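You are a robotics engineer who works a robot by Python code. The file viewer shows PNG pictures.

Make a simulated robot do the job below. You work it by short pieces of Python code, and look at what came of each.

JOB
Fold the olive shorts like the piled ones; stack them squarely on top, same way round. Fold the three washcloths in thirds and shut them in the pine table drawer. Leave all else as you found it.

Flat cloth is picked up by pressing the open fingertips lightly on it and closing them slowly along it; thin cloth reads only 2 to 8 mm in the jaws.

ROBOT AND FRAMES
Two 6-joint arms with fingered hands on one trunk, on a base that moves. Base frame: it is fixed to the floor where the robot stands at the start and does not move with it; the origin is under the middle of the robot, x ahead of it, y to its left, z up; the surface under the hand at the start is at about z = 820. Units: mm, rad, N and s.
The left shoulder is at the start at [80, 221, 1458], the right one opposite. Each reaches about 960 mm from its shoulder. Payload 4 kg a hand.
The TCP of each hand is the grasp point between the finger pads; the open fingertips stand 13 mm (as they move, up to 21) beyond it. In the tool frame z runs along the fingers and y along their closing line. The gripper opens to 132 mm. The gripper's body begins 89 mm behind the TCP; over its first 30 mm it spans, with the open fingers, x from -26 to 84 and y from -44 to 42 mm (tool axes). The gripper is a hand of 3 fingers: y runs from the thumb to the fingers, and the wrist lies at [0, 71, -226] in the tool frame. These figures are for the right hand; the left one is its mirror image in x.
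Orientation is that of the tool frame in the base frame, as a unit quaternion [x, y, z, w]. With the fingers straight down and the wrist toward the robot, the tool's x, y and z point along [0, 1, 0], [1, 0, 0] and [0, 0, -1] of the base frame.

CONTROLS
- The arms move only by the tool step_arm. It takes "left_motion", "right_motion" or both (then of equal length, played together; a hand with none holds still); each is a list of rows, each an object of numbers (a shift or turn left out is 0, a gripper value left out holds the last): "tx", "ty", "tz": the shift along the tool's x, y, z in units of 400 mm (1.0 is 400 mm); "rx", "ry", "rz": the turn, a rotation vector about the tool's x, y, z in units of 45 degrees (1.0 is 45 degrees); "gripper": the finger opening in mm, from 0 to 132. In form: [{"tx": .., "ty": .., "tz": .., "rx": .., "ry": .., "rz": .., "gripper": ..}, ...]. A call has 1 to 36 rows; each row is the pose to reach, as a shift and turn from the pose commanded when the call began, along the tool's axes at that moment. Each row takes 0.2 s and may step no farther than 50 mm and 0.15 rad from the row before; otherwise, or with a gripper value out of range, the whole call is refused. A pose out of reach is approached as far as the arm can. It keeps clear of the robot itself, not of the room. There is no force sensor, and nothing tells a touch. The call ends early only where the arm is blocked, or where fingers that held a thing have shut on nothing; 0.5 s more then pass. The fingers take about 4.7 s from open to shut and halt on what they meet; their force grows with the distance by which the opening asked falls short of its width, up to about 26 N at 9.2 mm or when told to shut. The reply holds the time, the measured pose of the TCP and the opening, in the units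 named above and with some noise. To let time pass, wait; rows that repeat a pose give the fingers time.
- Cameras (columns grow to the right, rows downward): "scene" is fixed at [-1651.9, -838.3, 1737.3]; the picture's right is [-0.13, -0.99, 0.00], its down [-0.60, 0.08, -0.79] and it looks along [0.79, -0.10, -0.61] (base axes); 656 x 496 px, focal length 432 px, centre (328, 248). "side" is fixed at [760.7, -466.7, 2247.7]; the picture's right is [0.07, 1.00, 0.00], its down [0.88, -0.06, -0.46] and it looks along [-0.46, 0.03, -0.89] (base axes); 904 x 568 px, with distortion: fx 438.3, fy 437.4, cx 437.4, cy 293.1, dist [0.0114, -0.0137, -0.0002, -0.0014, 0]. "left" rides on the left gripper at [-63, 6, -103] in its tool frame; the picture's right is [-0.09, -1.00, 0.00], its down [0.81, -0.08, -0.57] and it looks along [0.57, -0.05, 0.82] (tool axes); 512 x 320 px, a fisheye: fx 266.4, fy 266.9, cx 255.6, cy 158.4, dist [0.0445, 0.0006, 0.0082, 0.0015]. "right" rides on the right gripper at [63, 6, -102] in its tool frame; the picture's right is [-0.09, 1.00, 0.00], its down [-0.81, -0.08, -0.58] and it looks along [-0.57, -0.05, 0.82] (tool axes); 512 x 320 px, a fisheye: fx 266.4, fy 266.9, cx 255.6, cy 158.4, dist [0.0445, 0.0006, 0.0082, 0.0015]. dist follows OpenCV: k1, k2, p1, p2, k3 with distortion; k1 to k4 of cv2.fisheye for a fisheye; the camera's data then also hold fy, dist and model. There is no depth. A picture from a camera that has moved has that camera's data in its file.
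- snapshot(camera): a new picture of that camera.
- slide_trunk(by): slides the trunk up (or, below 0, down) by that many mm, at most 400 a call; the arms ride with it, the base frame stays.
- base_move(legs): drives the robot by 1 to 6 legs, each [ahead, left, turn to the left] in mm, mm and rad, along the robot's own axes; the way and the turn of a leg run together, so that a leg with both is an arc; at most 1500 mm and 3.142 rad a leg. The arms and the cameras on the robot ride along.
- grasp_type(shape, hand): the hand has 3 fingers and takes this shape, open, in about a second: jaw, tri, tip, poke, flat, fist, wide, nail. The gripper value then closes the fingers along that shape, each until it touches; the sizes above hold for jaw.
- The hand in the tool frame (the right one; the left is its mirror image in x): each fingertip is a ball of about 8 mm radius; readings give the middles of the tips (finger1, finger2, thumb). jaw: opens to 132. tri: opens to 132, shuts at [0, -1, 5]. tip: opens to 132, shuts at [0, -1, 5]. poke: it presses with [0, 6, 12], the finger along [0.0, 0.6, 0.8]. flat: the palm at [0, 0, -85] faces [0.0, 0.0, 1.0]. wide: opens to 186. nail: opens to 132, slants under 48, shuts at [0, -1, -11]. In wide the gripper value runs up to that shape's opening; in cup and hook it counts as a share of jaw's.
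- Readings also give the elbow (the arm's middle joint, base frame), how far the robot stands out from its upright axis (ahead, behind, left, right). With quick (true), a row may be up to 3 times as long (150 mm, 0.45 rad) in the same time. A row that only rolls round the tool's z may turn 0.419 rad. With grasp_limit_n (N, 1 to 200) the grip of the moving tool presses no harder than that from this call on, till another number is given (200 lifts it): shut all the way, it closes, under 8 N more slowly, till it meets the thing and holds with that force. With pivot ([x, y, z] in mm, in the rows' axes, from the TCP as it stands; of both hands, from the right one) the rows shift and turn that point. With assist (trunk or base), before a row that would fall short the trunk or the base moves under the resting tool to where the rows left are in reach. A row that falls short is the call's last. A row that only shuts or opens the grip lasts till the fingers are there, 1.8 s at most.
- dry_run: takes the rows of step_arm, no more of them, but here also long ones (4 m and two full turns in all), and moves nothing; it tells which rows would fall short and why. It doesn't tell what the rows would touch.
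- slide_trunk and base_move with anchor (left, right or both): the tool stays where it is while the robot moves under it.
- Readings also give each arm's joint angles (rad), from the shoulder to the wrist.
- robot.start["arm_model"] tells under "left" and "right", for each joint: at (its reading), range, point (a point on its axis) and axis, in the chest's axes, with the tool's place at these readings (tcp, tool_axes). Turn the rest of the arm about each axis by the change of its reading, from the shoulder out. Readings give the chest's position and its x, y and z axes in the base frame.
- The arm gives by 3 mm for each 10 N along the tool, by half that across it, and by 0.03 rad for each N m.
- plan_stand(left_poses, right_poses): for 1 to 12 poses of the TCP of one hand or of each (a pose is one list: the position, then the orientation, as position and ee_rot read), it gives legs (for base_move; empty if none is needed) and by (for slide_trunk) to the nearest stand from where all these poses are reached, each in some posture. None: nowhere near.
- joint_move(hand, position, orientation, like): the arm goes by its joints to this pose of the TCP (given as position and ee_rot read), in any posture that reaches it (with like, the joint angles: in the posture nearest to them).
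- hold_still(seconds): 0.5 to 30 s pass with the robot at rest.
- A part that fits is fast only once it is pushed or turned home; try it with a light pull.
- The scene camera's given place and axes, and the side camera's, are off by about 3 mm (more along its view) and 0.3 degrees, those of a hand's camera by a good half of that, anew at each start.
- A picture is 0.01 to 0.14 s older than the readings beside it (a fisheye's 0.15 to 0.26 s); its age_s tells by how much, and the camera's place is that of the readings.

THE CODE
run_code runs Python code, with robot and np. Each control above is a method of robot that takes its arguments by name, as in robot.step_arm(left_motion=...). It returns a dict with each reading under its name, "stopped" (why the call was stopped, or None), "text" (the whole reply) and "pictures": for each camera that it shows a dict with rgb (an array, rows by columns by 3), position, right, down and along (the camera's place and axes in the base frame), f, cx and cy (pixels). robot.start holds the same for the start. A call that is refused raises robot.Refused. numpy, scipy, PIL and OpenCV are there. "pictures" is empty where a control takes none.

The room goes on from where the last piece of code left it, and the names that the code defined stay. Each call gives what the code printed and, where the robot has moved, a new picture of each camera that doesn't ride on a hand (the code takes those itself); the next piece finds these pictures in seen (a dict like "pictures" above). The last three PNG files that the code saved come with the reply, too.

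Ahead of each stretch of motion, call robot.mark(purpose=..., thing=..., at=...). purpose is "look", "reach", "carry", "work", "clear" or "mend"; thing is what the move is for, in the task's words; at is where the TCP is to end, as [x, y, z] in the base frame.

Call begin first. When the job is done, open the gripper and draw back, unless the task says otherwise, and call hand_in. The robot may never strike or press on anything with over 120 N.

Request:
begin()

```text
The code runs in /workdir/runs/start0.
clock: 0.0
left_position: [728.6, 220.9, 927.4]
left_ee_rot: [0.685, 0.685, 0.175, 0.175]
left_width: 131.9
left_shape: jaw
left_fingertips: [[-12.0, 74.1, 6.0], [12.2, 74.4, 4.7], [0.0, -74.5, 4.3]]
left_joint angles: [0.0, 0.641, 0.0, 0.988, 0.0, -1.824, 0.0]
left_elbow: [335.0, 221.0, 1181.0]
right_position: [649.2, -63.4, 934.5]
right_ee_rot: [0.707, 0.707, -0.001, -0.001]
right_width: 131.9
right_shape: jaw
right_fingertips: [[11.9, 74.9, 5.2], [-11.8, 73.8, 4.6], [0.5, -75.2, 3.7]]
right_joint angles: [-0.243, 0.965, 0.0, 0.38, 0.171, -2.021, 0.262]
right_elbow: [400.0, -142.0, 1276.0]
trunk travel left (down, up): [-711.0, 129.0]
robot x, y, heading: [0.4, 0.9, 0.0]
stands out: [810.0, 290.0, 290.0, 310.0]
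chest position: [5.6, 0.7, 1458.3]
chest axes: [[1.0, 0.0, -0.0038], [0.0, 1.0, -0.0005], [0.0038, 0.0005, 1.0]]
at 0 s; pictures: scene, side
```

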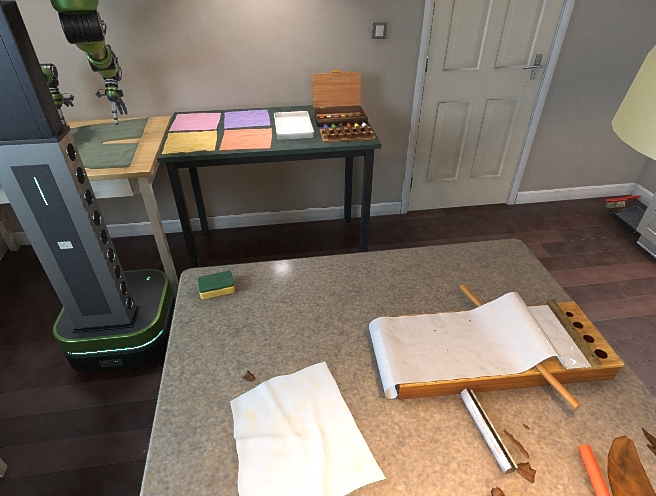

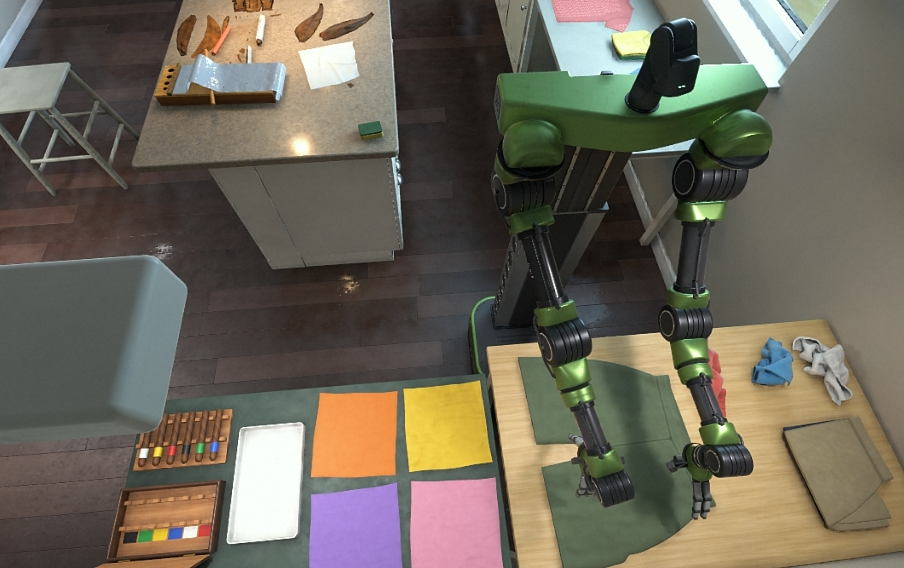

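```python
from PIL import Image
import cv2, json
print(robot.start.keys())
print(robot.start['arm_model'])
P={}
for c in ['scene','side','left','right']:
    r=robot.snapshot(camera=c)
    P[c]=r['pictures'][c]
    print(c,{k:v for k,v in P[c].items() if k!='rgb'})
def save(p,name,box=None,s=1):
    im=Image.fromarray(p['rgb'] if isinstance(p,dict) else p)
    if box: im=im.crop(box)
    im=im.resize((int(im.width*s),int(im.height*s)),Image.LANCZOS)
    im.save(name)
save(P['side'],'side.png',(470,290,904,568),3)
save(P['left'],'left.png',None,2)
save(P['right'],'right.png',None,2)
```

```text
dict_keys(['stopped', 'text', 'clock', 'left_position', 'left_ee_rot', 'left_width', 'left_shape', 'left_fingertips', 'left_joint angles', 'left_elbow', 'right_position', 'right_ee_rot', 'right_width', 'right_shape', 'right_fingertips', 'right_joint angles', 'right_elbow', 'trunk travel left (down, up)', 'robot x, y, heading', 'stands out', 'chest position', 'chest axes', 'pictures', 'arm_model'])
{'left': {'at': [-0.00052, 0.64088, 0.0, 0.98716, 0.00017, -1.82352, 0.00052], 'range': [[-1.8675, 1.8675], [-1.15192, 2.16421], [0.0, 0.0], [0.03491, 2.56563], [-2.86234, 2.86234], [-2.00713, 2.00713], [-3.00197, 3.00197]], 'point': [[74.0, 220.1, 104.1], [74.4, 220.1, 0.5], [142.0, 220.1, -89.4], [330.1, 220.1, -276.4], [441.7, 220.1, -307.5], [673.8, 219.9, -293.3], [660.5, 219.9, -362.1]], 'axis': [[-0.0038, -0.0005, 1.0], [-0.0006, -1.0, -0.0005], [0.0, 0.0, 0.0], [-0.0006, -1.0, -0.0005], [-0.9981, 0.0006, -0.0611], [-0.0006, -1.0, -0.0002], [0.1904, -0.0003, 0.9817]], 'slides': [False, False, False, False, False, False, False], 'tcp': [721.4, 220.0, -524.9], 'tool_axes': [[0.0001, 1.0, 0.0003], [0.8744, -0.0002, 0.4852], [0.4852, 0.0003, -0.8744]]}, 'right': {'at': [-0.24208, 0.96552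, 0.0, 0.37996, 0.17139, -2.02092, 0.2625], 'range': [[-1.8675, 1.8675], [-1.15192, 2.16421], [0.0, 0.0], [0.03491, 2.56563], [-2.86234, 2.86234], [-2.00713, 2.00713], [-3.00197, 3.00197]], 'point': [[74.0, -221.6, 103.9], [74.4, -221.5, 0.3], [164.5, -199.3, -63.3], [395.4, -142.3, -180.5], [491.0, -118.7, -241.6], [711.3, -64.3, -292.7], [666.6, -64.3, -346.6]], 'axis': [[0.0038, 0.0005, -1.0], [0.2398, -0.9708, 0.0005], [0.0, 0.0, 0.0], [0.2398, -0.9708, 0.0005], [0.9471, 0.2338, -0.2196], [0.1999, -0.9656, -0.166], [-0.638, 0.0003, -0.7701]], 'slides': [False, False, False, False, False, False, False], 'tcp': [642.0, -64.2, -518.7], 'tool_axes': [[-0.0001, 1.0, 0.0004], [1.0, 0.0001, 0.0063], [0.0063, 0.0004, -1.0]]}}
scene {'position': array([-1651.9,  -838.3,  1737.3]), 'right': array([-0.1312, -0.9914,  0.    ]), 'down': array([-0.6027,  0.0798, -0.794 ]), 'along': array([ 0.7871, -0.1042, -0.6079]), 'f': 432.3, 'cx': 328.0, 'cy': 248.0, 'age_s': 0.088}
side {'position': array([ 760.7, -466.7, 2247.7]), 'right': array([0.0678, 0.9977, 0.    ]), 'down': array([ 0.8834, -0.06  , -0.4648]), 'along': array([-0.4638,  0.0315, -0.8854]), 'f': 438.3, 'cx': 437.4, 'cy': 293.1, 'fy': 437.4, 'dist': array([ 0.0114, -0.0137, -0.0002, -0.0014,  0.    ]), 'model': 'radial', 'age_s': 0.109}
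left {'position': array([ 685.2,  158.4, 1021. ]), 'right': array([-0.8739, -0.0928, -0.4772]), 'down': array([-0.3418,  0.8152,  0.4675]), 'along': array([ 0.3455,  0.5718, -0.7441]), 'f': 266.4, 'cx': 255.6, 'cy': 158.4, 'fy': 266.9, 'dist': array([0.0445, 0.0006, 0.0082, 0.0015]), 'model': 'fisheye', 'age_s': 0.199}
right {'position': array([6.5520e+02, 1.0000e-01, 1.0375e+03]), 'right': array([ 9.957e-01, -9.300e-02, -5.000e-04]), 'down': array([-0.0758, -0.814 ,  0.5759]), 'along': array([-0.054 , -0.5733, -0.8175]), 'f': 266.4, 'cx': 255.6, 'cy': 158.4, 'fy': 266.9, 'dist': array([0.0445, 0.0006, 0.0082, 0.0015]), 'model': 'fisheye', 'age_s': 0.238}
at 0 s; pictures: side.png, left.png, right.png
```

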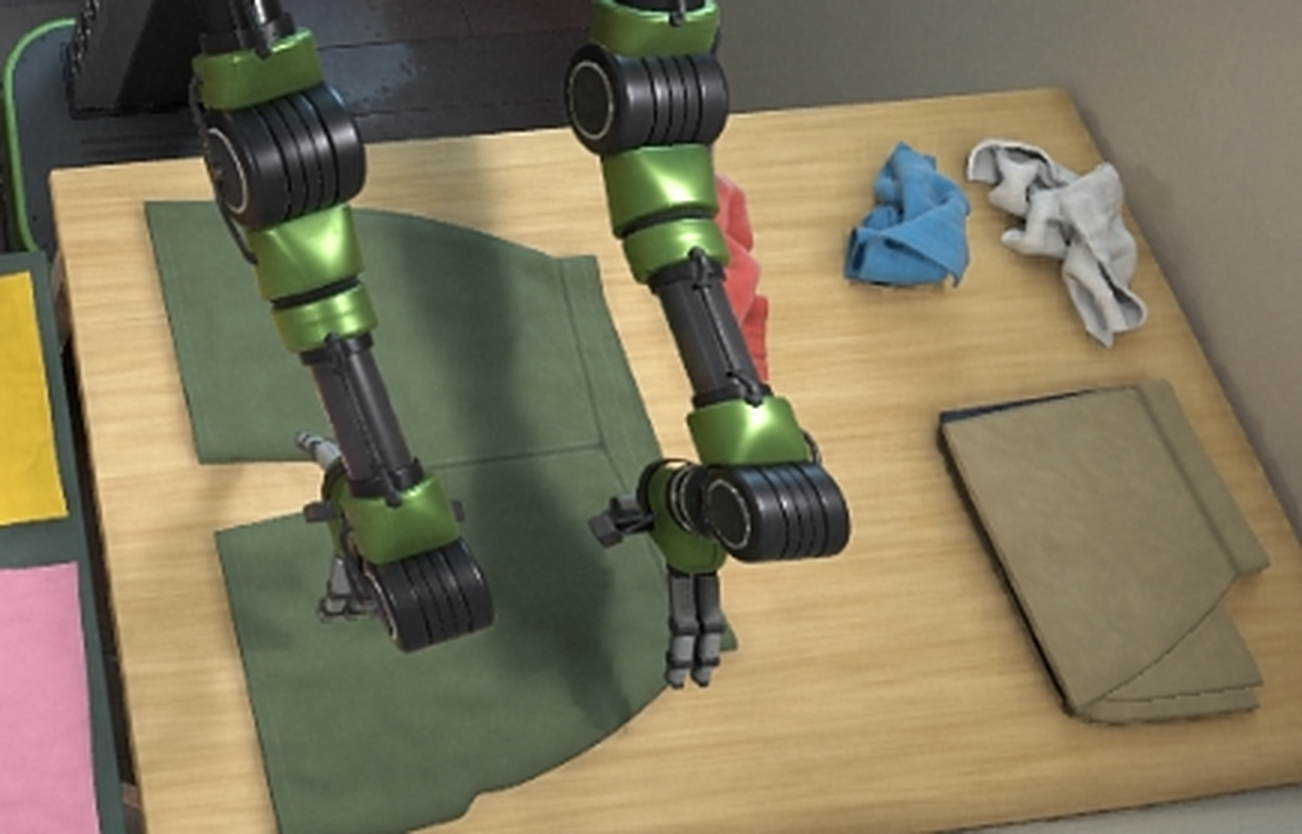

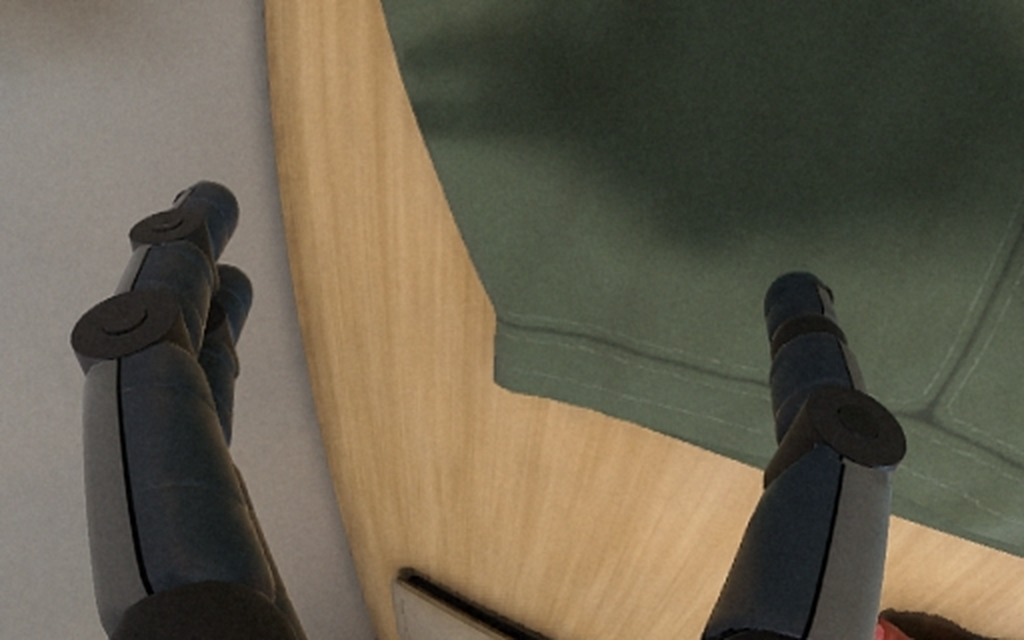

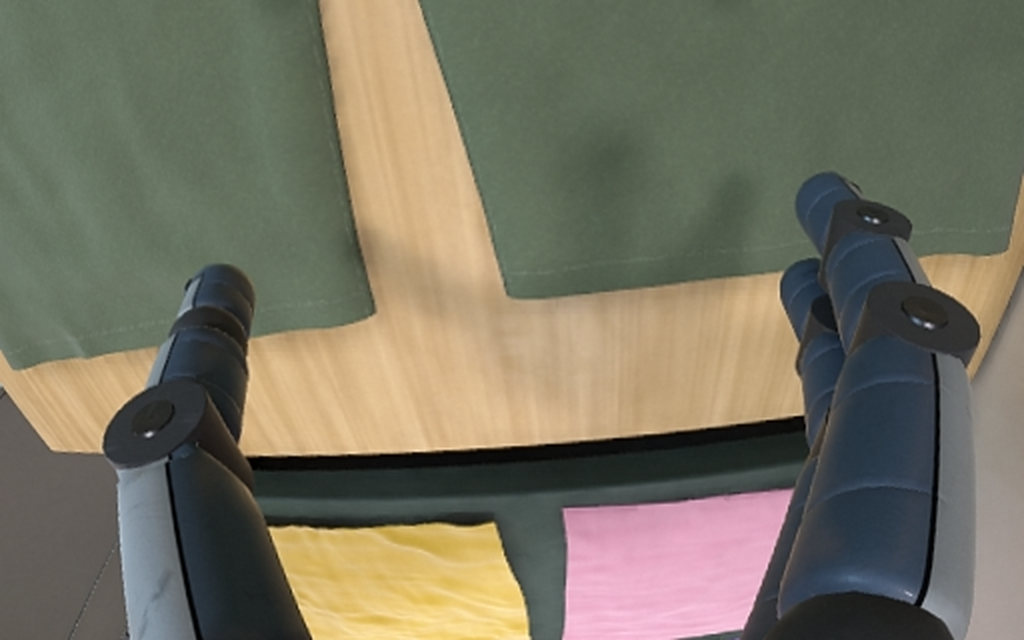

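```python
from scipy.spatial.transform import Rotation as Rot
from PIL import ImageDraw
def proj(p,X):
    X=np.atleast_2d(np.array(X,float)); d=X-p['position']
    R=np.array([p['right'],p['down'],p['along']])
    c=d@R.T
    f=p['f']; fy=p.get('fy',f)
    m=p.get('model')
    if m=='fisheye':
        r=np.hypot(c[:,0],c[:,1]); th=np.arctan2(r,c[:,2]); k=p['dist']
        td=th*(1+k[0]*th**2+k[1]*th**4+k[2]*th**6+k[3]*th**8)
        s=td/np.maximum(r,1e-9)
        u=c[:,0]*s; v=c[:,1]*s
        u=np.where(th>1.45,1e3,u)
    else:
        z=np.where(c[:,2]>1,c[:,2],np.nan)
        u=c[:,0]/z; v=c[:,1]/z
        if m=='radial':
            k1,k2,p1,p2,k3=p['dist']; r2=u*u+v*v
            rad=1+k1*r2+k2*r2**2+k3*r2**3
            u,v=u*rad+2*p1*u*v+p2*(r2+2*u*u), v*rad+p1*(r2+2*v*v)+2*p2*u*v
    return np.stack([u*f+p['cx'],v*fy+p['cy']],1)
def ray(p,uv):
    f=p['f']; fy=p.get('fy',f); m=p.get('model')
    K=np.array([[f,0,p['cx']],[0,fy,p['cy']],[0,0,1.]])
    pt=np.array(uv,float).reshape(1,1,2)
    if m=='fisheye':
        x=(uv[0]-p['cx'])/f; y=(uv[1]-p['cy'])/fy; td=np.hypot(x,y); k=p['dist']; th=td
        for i in range(30): th=td/(1+k[0]*th**2+k[1]*th**4+k[2]*th**6+k[3]*th**8)
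        s=np.sin(th)/max(td,1e-9); c=np.array([x*s,y*s,np.cos(th)])
    else:
        if m=='radial': n=cv2.undistortPoints(pt,K,np.array(p['dist']))[0,0]
        else: n=[(uv[0]-p['cx'])/f,(uv[1]-p['cy'])/fy]
        c=np.array([n[0],n[1],1.])
    d=c[0]*p['right']+c[1]*p['down']+c[2]*p['along']
    return d/np.linalg.norm(d)
def bp(p,uv,z=820):
    d=ray(p,uv); t=(z-p['position'][2])/d[2]
    return p['position']+t*d
def tri(*obs):
    A=np.zeros((3,3)); b=np.zeros(3)
    for p,uv in obs:
        d=ray(p,uv); M=np.eye(3)-np.outer(d,d); A+=M; b+=M@p['position']
    X=np.linalg.solve(A,b)
    return X,[float(np.linalg.norm(np.cross(X-p['position'],ray(p,uv)))) for p,uv in obs]
def ortho(p,name=None,xr=(250,950),yr=(-350,850),z=820,s=1.2,grid=50,marks=None):
    # picture: right = +y, down = +x (same as side cam)
    ys=np.arange(yr[0],yr[1],1/s); xs=np.arange(xr[0],xr[1],1/s)
    Y,X=np.meshgrid(ys,xs)
    uv=proj(p,np.stack([X.ravel(),Y.ravel(),np.full(X.size,z)],1))
    uv=np.nan_to_num(uv,nan=-10).astype(np.float32)
    im=cv2.remap(p['rgb'],uv[:,0].reshape(X.shape),uv[:,1].reshape(X.shape),cv2.INTER_CUBIC)
    I=Image.fromarray(im); D=ImageDraw.Draw(I,'RGBA')
    if grid:
        for x in range(int(np.ceil(xr[0]/grid)*grid),int(xr[1]),grid):
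            D.line([(0,(x-xr[0])*s),(I.width,(x-xr[0])*s)],fill=(255,255,255,55)); D.text((2,(x-xr[0])*s),str(x),fill=(255,255,0,255))
        for y in range(int(np.ceil(yr[0]/grid)*grid),int(yr[1]),grid):
            D.line([((y-yr[0])*s,0),((y-yr[0])*s,I.height)],fill=(255,255,255,55)); D.text(((y-yr[0])*s+2,2),str(y),fill=(255,255,0,255))
    for m in (marks or []):
        u=(m[1]-yr[0])*s; v=(m[0]-xr[0])*s
        D.ellipse([u-4,v-4,u+4,v+4],outline=(255,0,255,255),width=2)
    if name: I.save(name)
    return I
ortho(P['side'],'o.png',xr=(200,1000),yr=(-350,900),s=1.2)
save(P['scene'],'scene.png',(0,60,220,330),4)
ortho(P['side'],'o2.png',xr=(500,950),yr=(400,850),s=2.5,z=840)
```

```text
at 0 s; pictures: o.png, scene.png, o2.png
```

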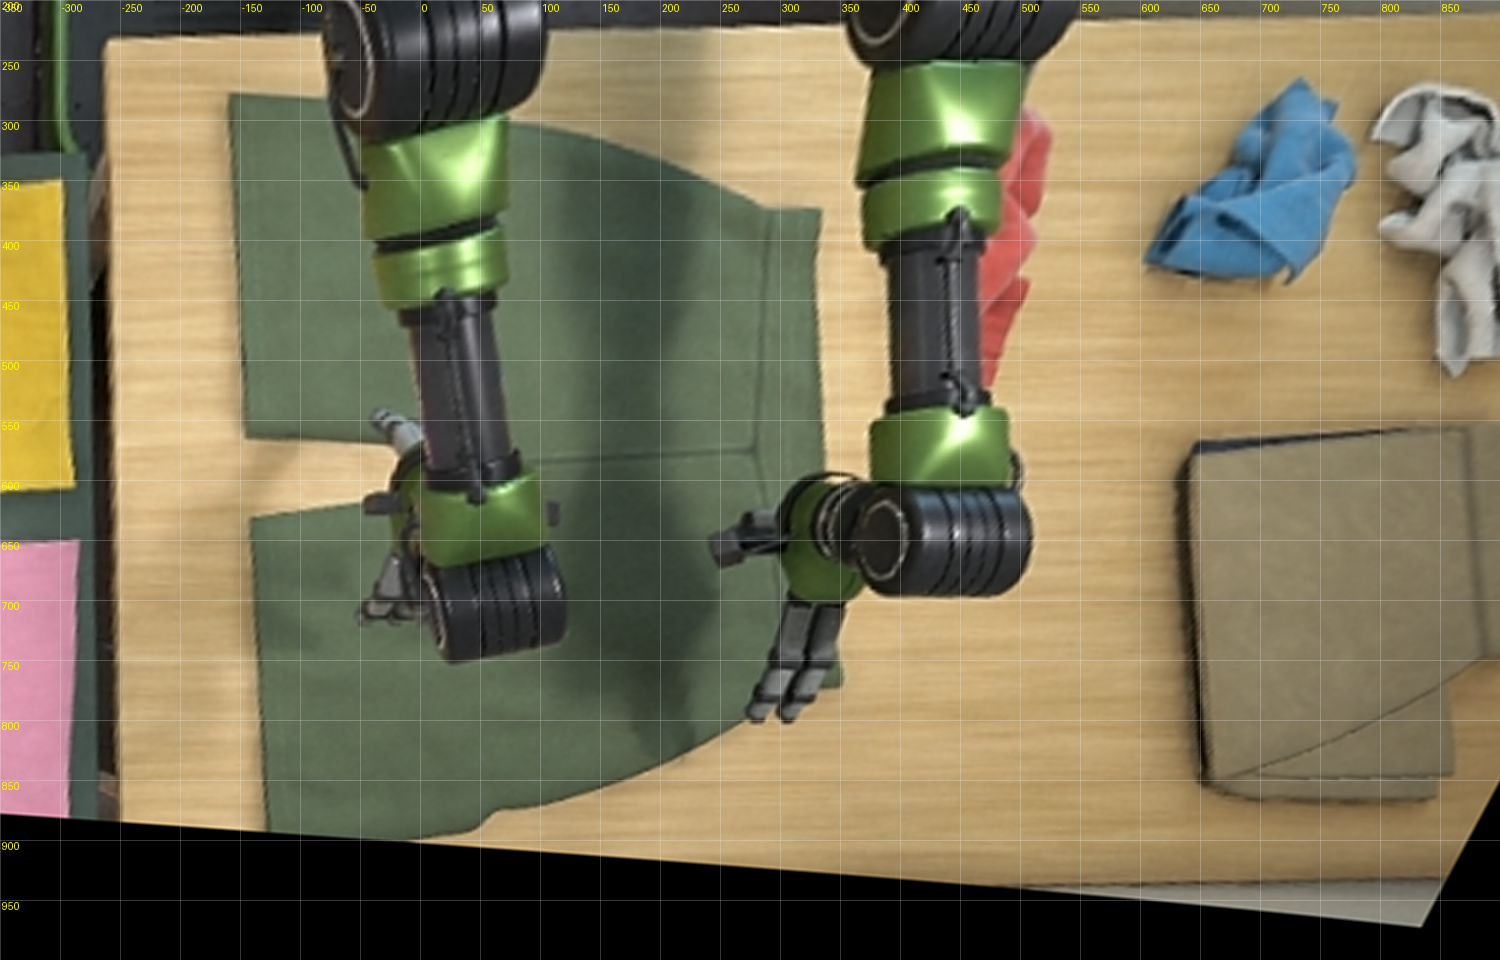

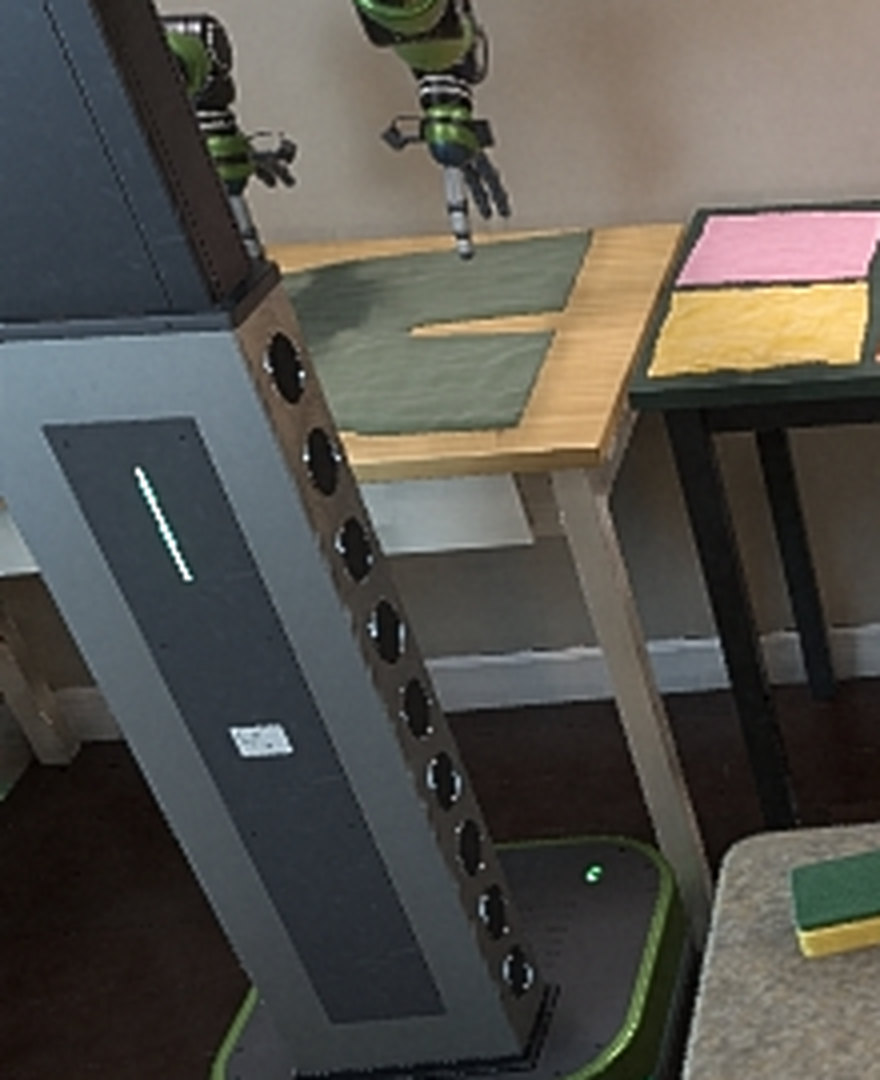

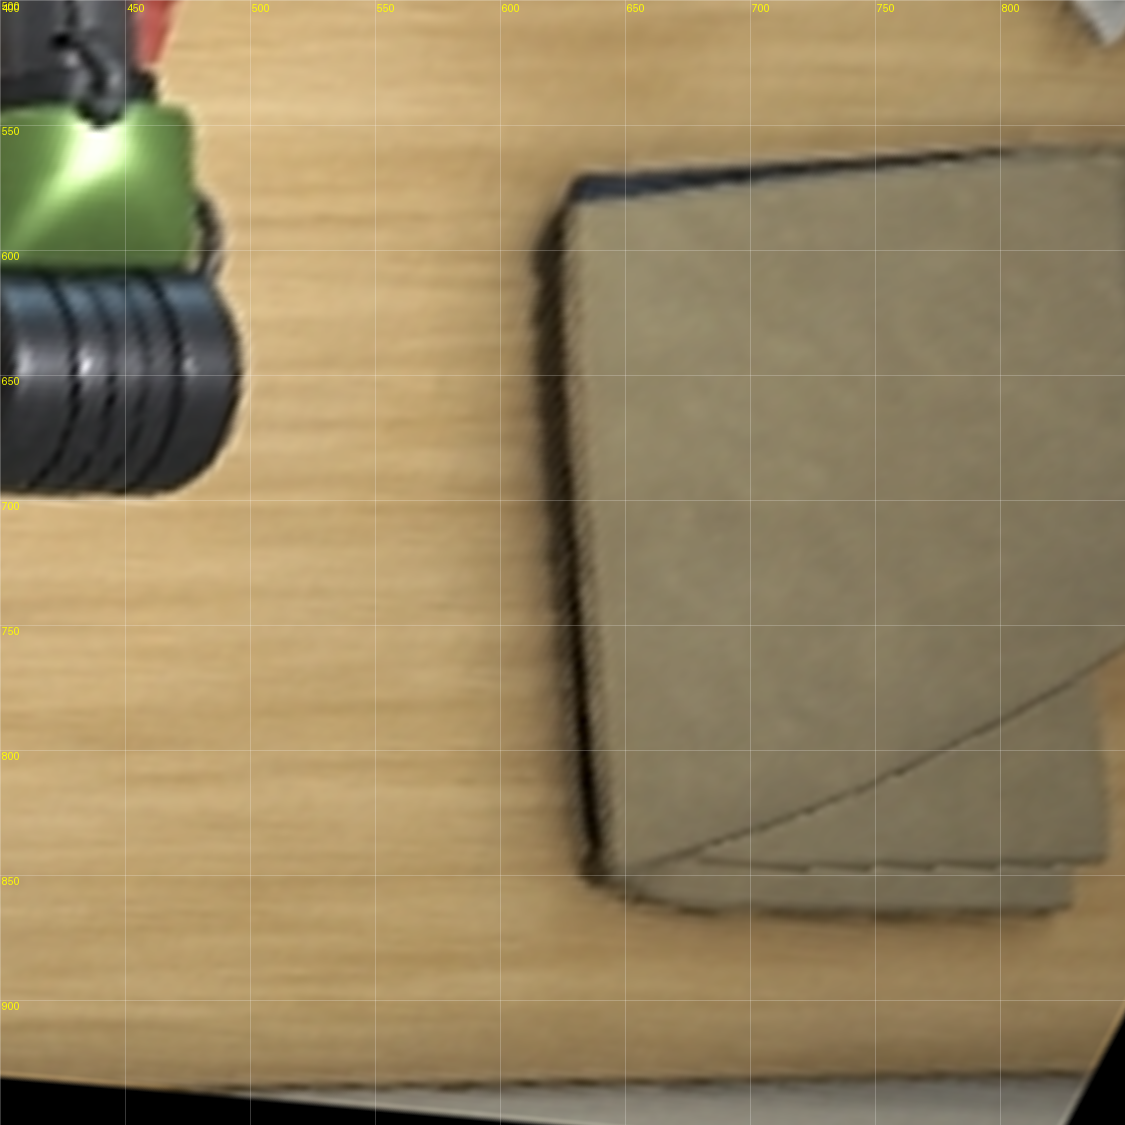

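```python
ims=[robot.snapshot(camera='side')['pictures']['side'] for i in range(6)]
S0=dict(ims[0]); S0['rgb']=np.mean([i['rgb'] for i in ims],0).astype(np.uint8)
ortho(S0,'o.png',xr=(180,980),yr=(350,1100),s=1.5)
save(S0,'pile.png',(770,405,904,545),8)
ims=[robot.snapshot(camera='scene')['pictures']['scene'] for i in range(6)]
C0=dict(ims[0]); C0['rgb']=np.mean([i['rgb'] for i in ims],0).astype(np.uint8)
save(C0,'scene.png',(0,100,180,280),6)
```

```text
at 0 s; pictures: o.png, pile.png, scene.png
```

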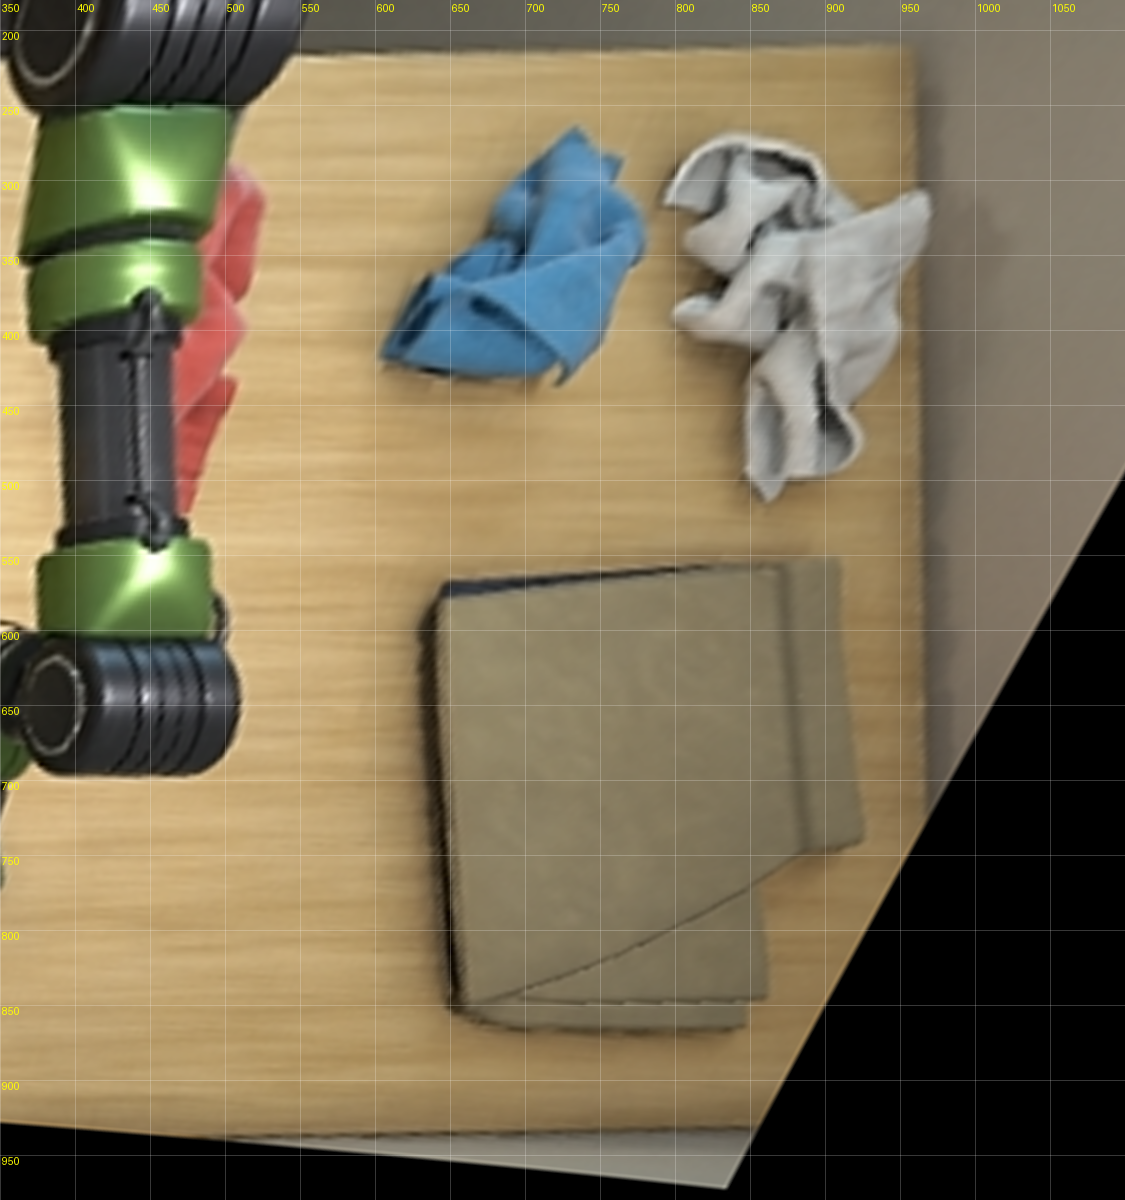

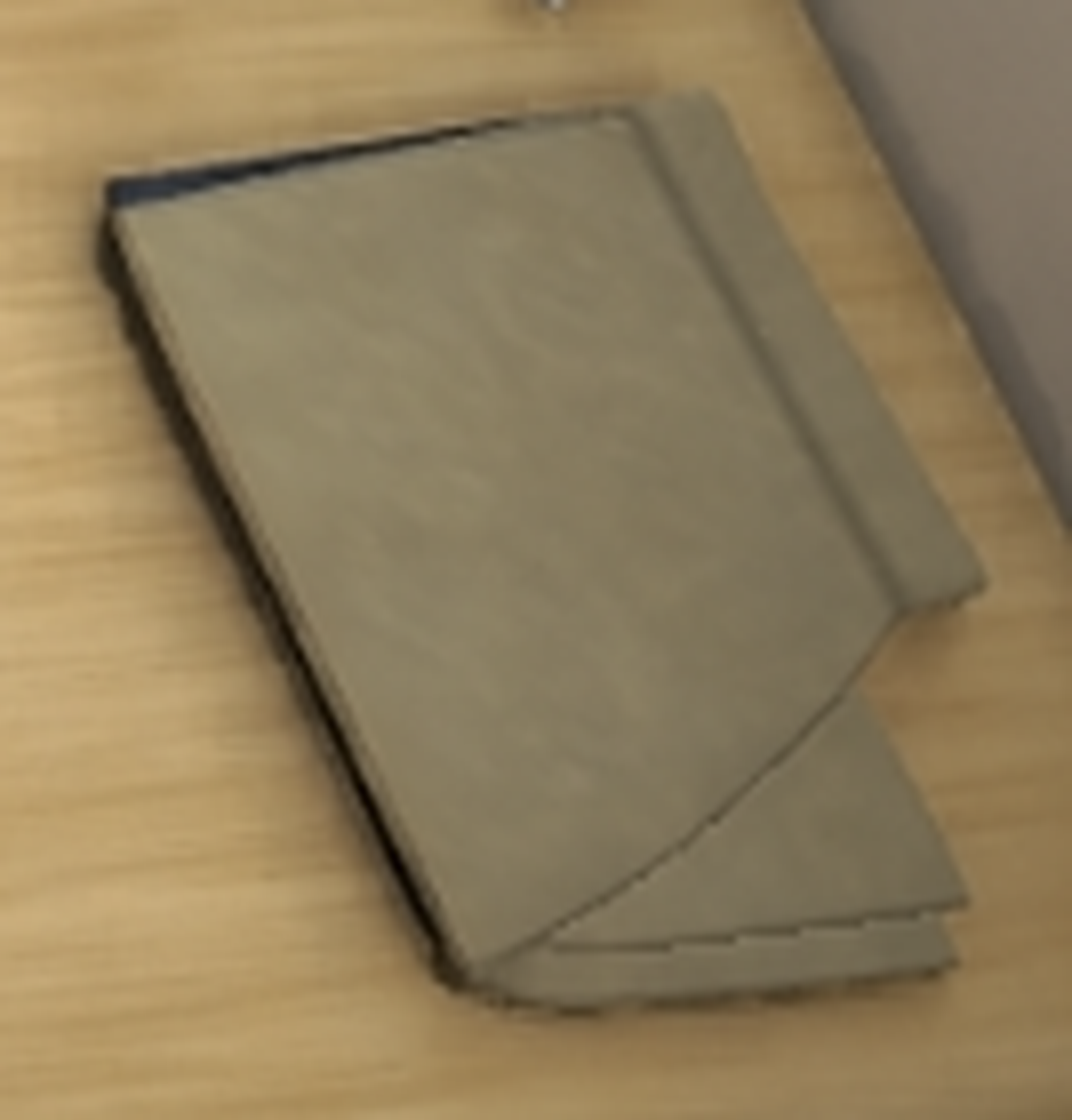

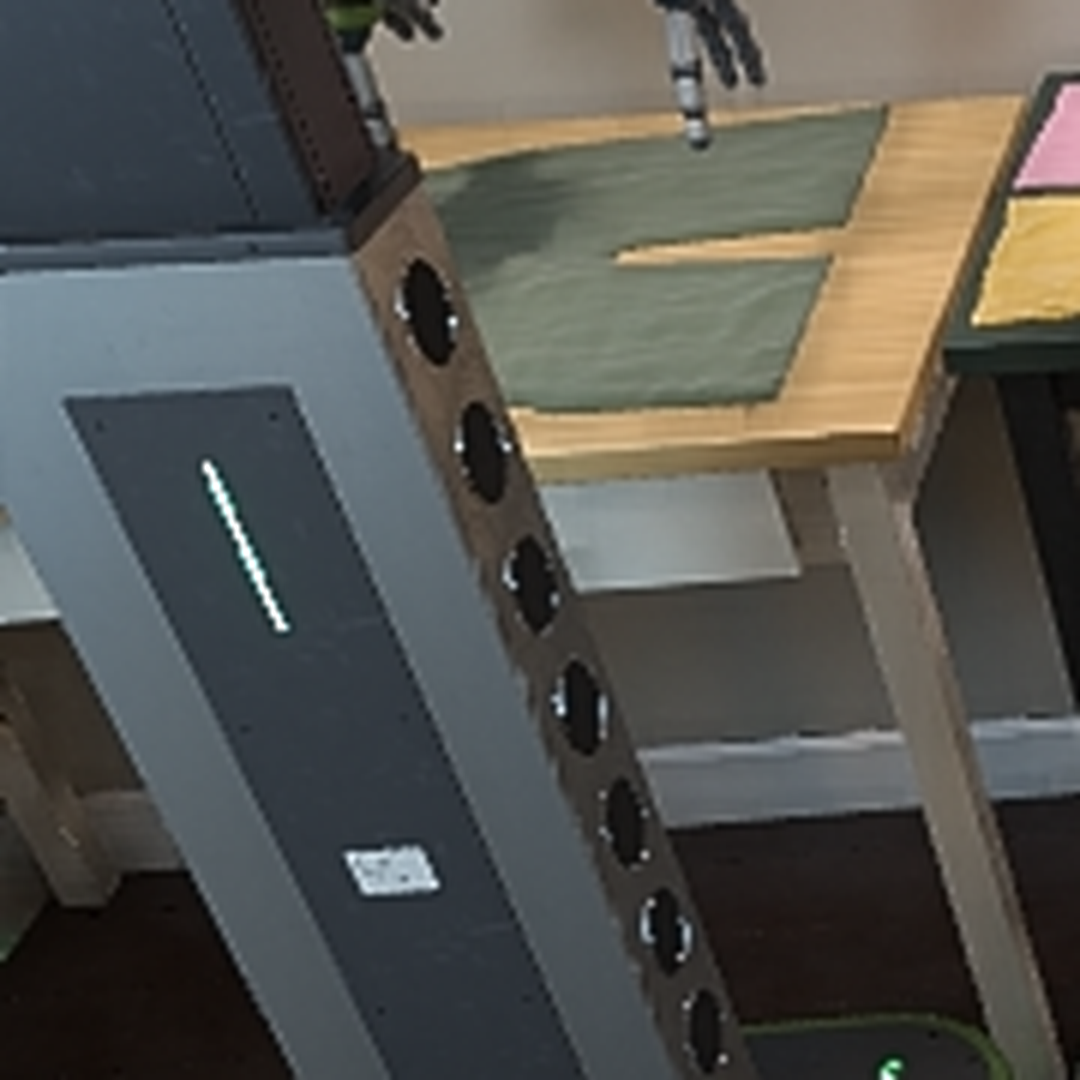

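```python
np.set_printoptions(precision=2,suppress=True,linewidth=160)
def bpx(p,uv,x):
    d=ray(p,uv); t=(x-p['position'][0])/d[0]; return p['position']+t*d
sc=lambda u,v:(u/6-0.42,100+v/6-0.42)
for n,uv in dict(crotch=(612,260),hemfar_out=(888,105),hemfar_in=(847,226),hemnear_in=(833,257),hemnear_out=(778,398),tblNR=(897,430),tblFR=(1025,95)).items():
    print(n,bp(C0,sc(*uv),820))
for n,uv in dict(dr_br=(800,574),dr_tr=(768,472),dr_bl=(0,624),dr_l=(0,520),topb=(897,462),leg=(828,466)).items():
    print(n,bpx(C0,sc(*uv),235),bpx(C0,sc(*uv),260))
print('tbl corner',tri((C0,sc(897,430)),(S0,(470+50/3-.33,290+171/3-.33))))
print('hem near out',tri((C0,sc(778,398)),(S0,(470+145/3-.33,290+202/3-.33))))
print('hem near in',tri((C0,sc(833,257)),(S0,(470+198/3-.33,290+463/3-.33))))
AM=robot.start['arm_model']
from scipy.optimize import least_squares
JI=[0,1,3,4,5,6]
def fk(h,q,pts=False):
    m=AM[h]; R=np.eye(3); t=np.zeros(3); out=[]
    for k,i in enumerate(JI):
        a=np.array(m['axis'][i]); a=a/np.linalg.norm(a); p=np.array(m['point'][i])
        out.append(R@p+t)
        Ri=Rot.from_rotvec(a*(q[k]-m['at'][i])).as_matrix()
        t=t+R@(p-Ri@p); R=R@Ri
    pos=R@np.array(m['tcp'])+t; Rt=R@np.array(m['tool_axes']).T
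    return (pos,Rt,out) if pts else (pos,Rt)
for h in ['left','right']:
    q=np.array(robot.start[h+'_joint angles'])[JI]
    p,R=fk(h,q); C=np.array(robot.start['chest axes']).T
    print(h,C@p+robot.start['chest position'],robot.start[h+'_position'],Rot.from_matrix(C@R).as_quat())
ortho(P['right'],'o.png',xr=(200,1000),yr=(-350,200),s=1.4)
ortho(P['left'],'o2.png',xr=(500,1000),yr=(50,800),s=1.6)
save(S0,'s.png',(440,0,904,400),2.5)
```

```text
crotch [564.2   36.47 820.  ]
hemfar_out [ 905.42 -125.83  820.  ]
hemfar_in [ 612.18 -147.09  820.  ]
hemnear_in [ 545.89 -148.97  820.  ]
hemnear_out [ 278.21 -163.16  820.  ]
tblNR [ 211.29 -264.75  820.  ]
tblFR [ 915.31 -252.44  820.  ]
dr_br [ 235.   -154.28  689.07] [ 260.   -145.22  675.18]
dr_tr [ 235.   -154.45  779.48] [ 260.   -145.39  766.79]
dr_bl [235.   436.15 690.5 ] [260.   453.03 676.63]
dr_l [235.   398.28 778.25] [260.   414.67 765.54]
topb [ 235.   -250.89  781.34] [ 260.   -243.1   768.68]
leg [ 235.   -199.49  781.49] [ 260.   -191.03  768.82]
tbl corner (array([ 229.89, -259.49,  810.79]), [0.46079407392318045, 0.46079407392325916])
hem near out (array([ 278.87, -160.35,  820.14]), [2.5551555793032956, 2.55515557930321])
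hem near in (array([ 562.92, -144.22,  812.8 ]), [0.5888950280019993, 0.588895028002058])
left [725.17 220.77 930.93] [728.6, 220.9, 927.4] [0.68 0.68 0.18 0.18]
right [645.24 -63.35 936.9 ] [649.2, -63.4, 934.5] [0.71 0.71 0.   0.  ]
at 0 s; pictures: o.png, o2.png, s.png
```

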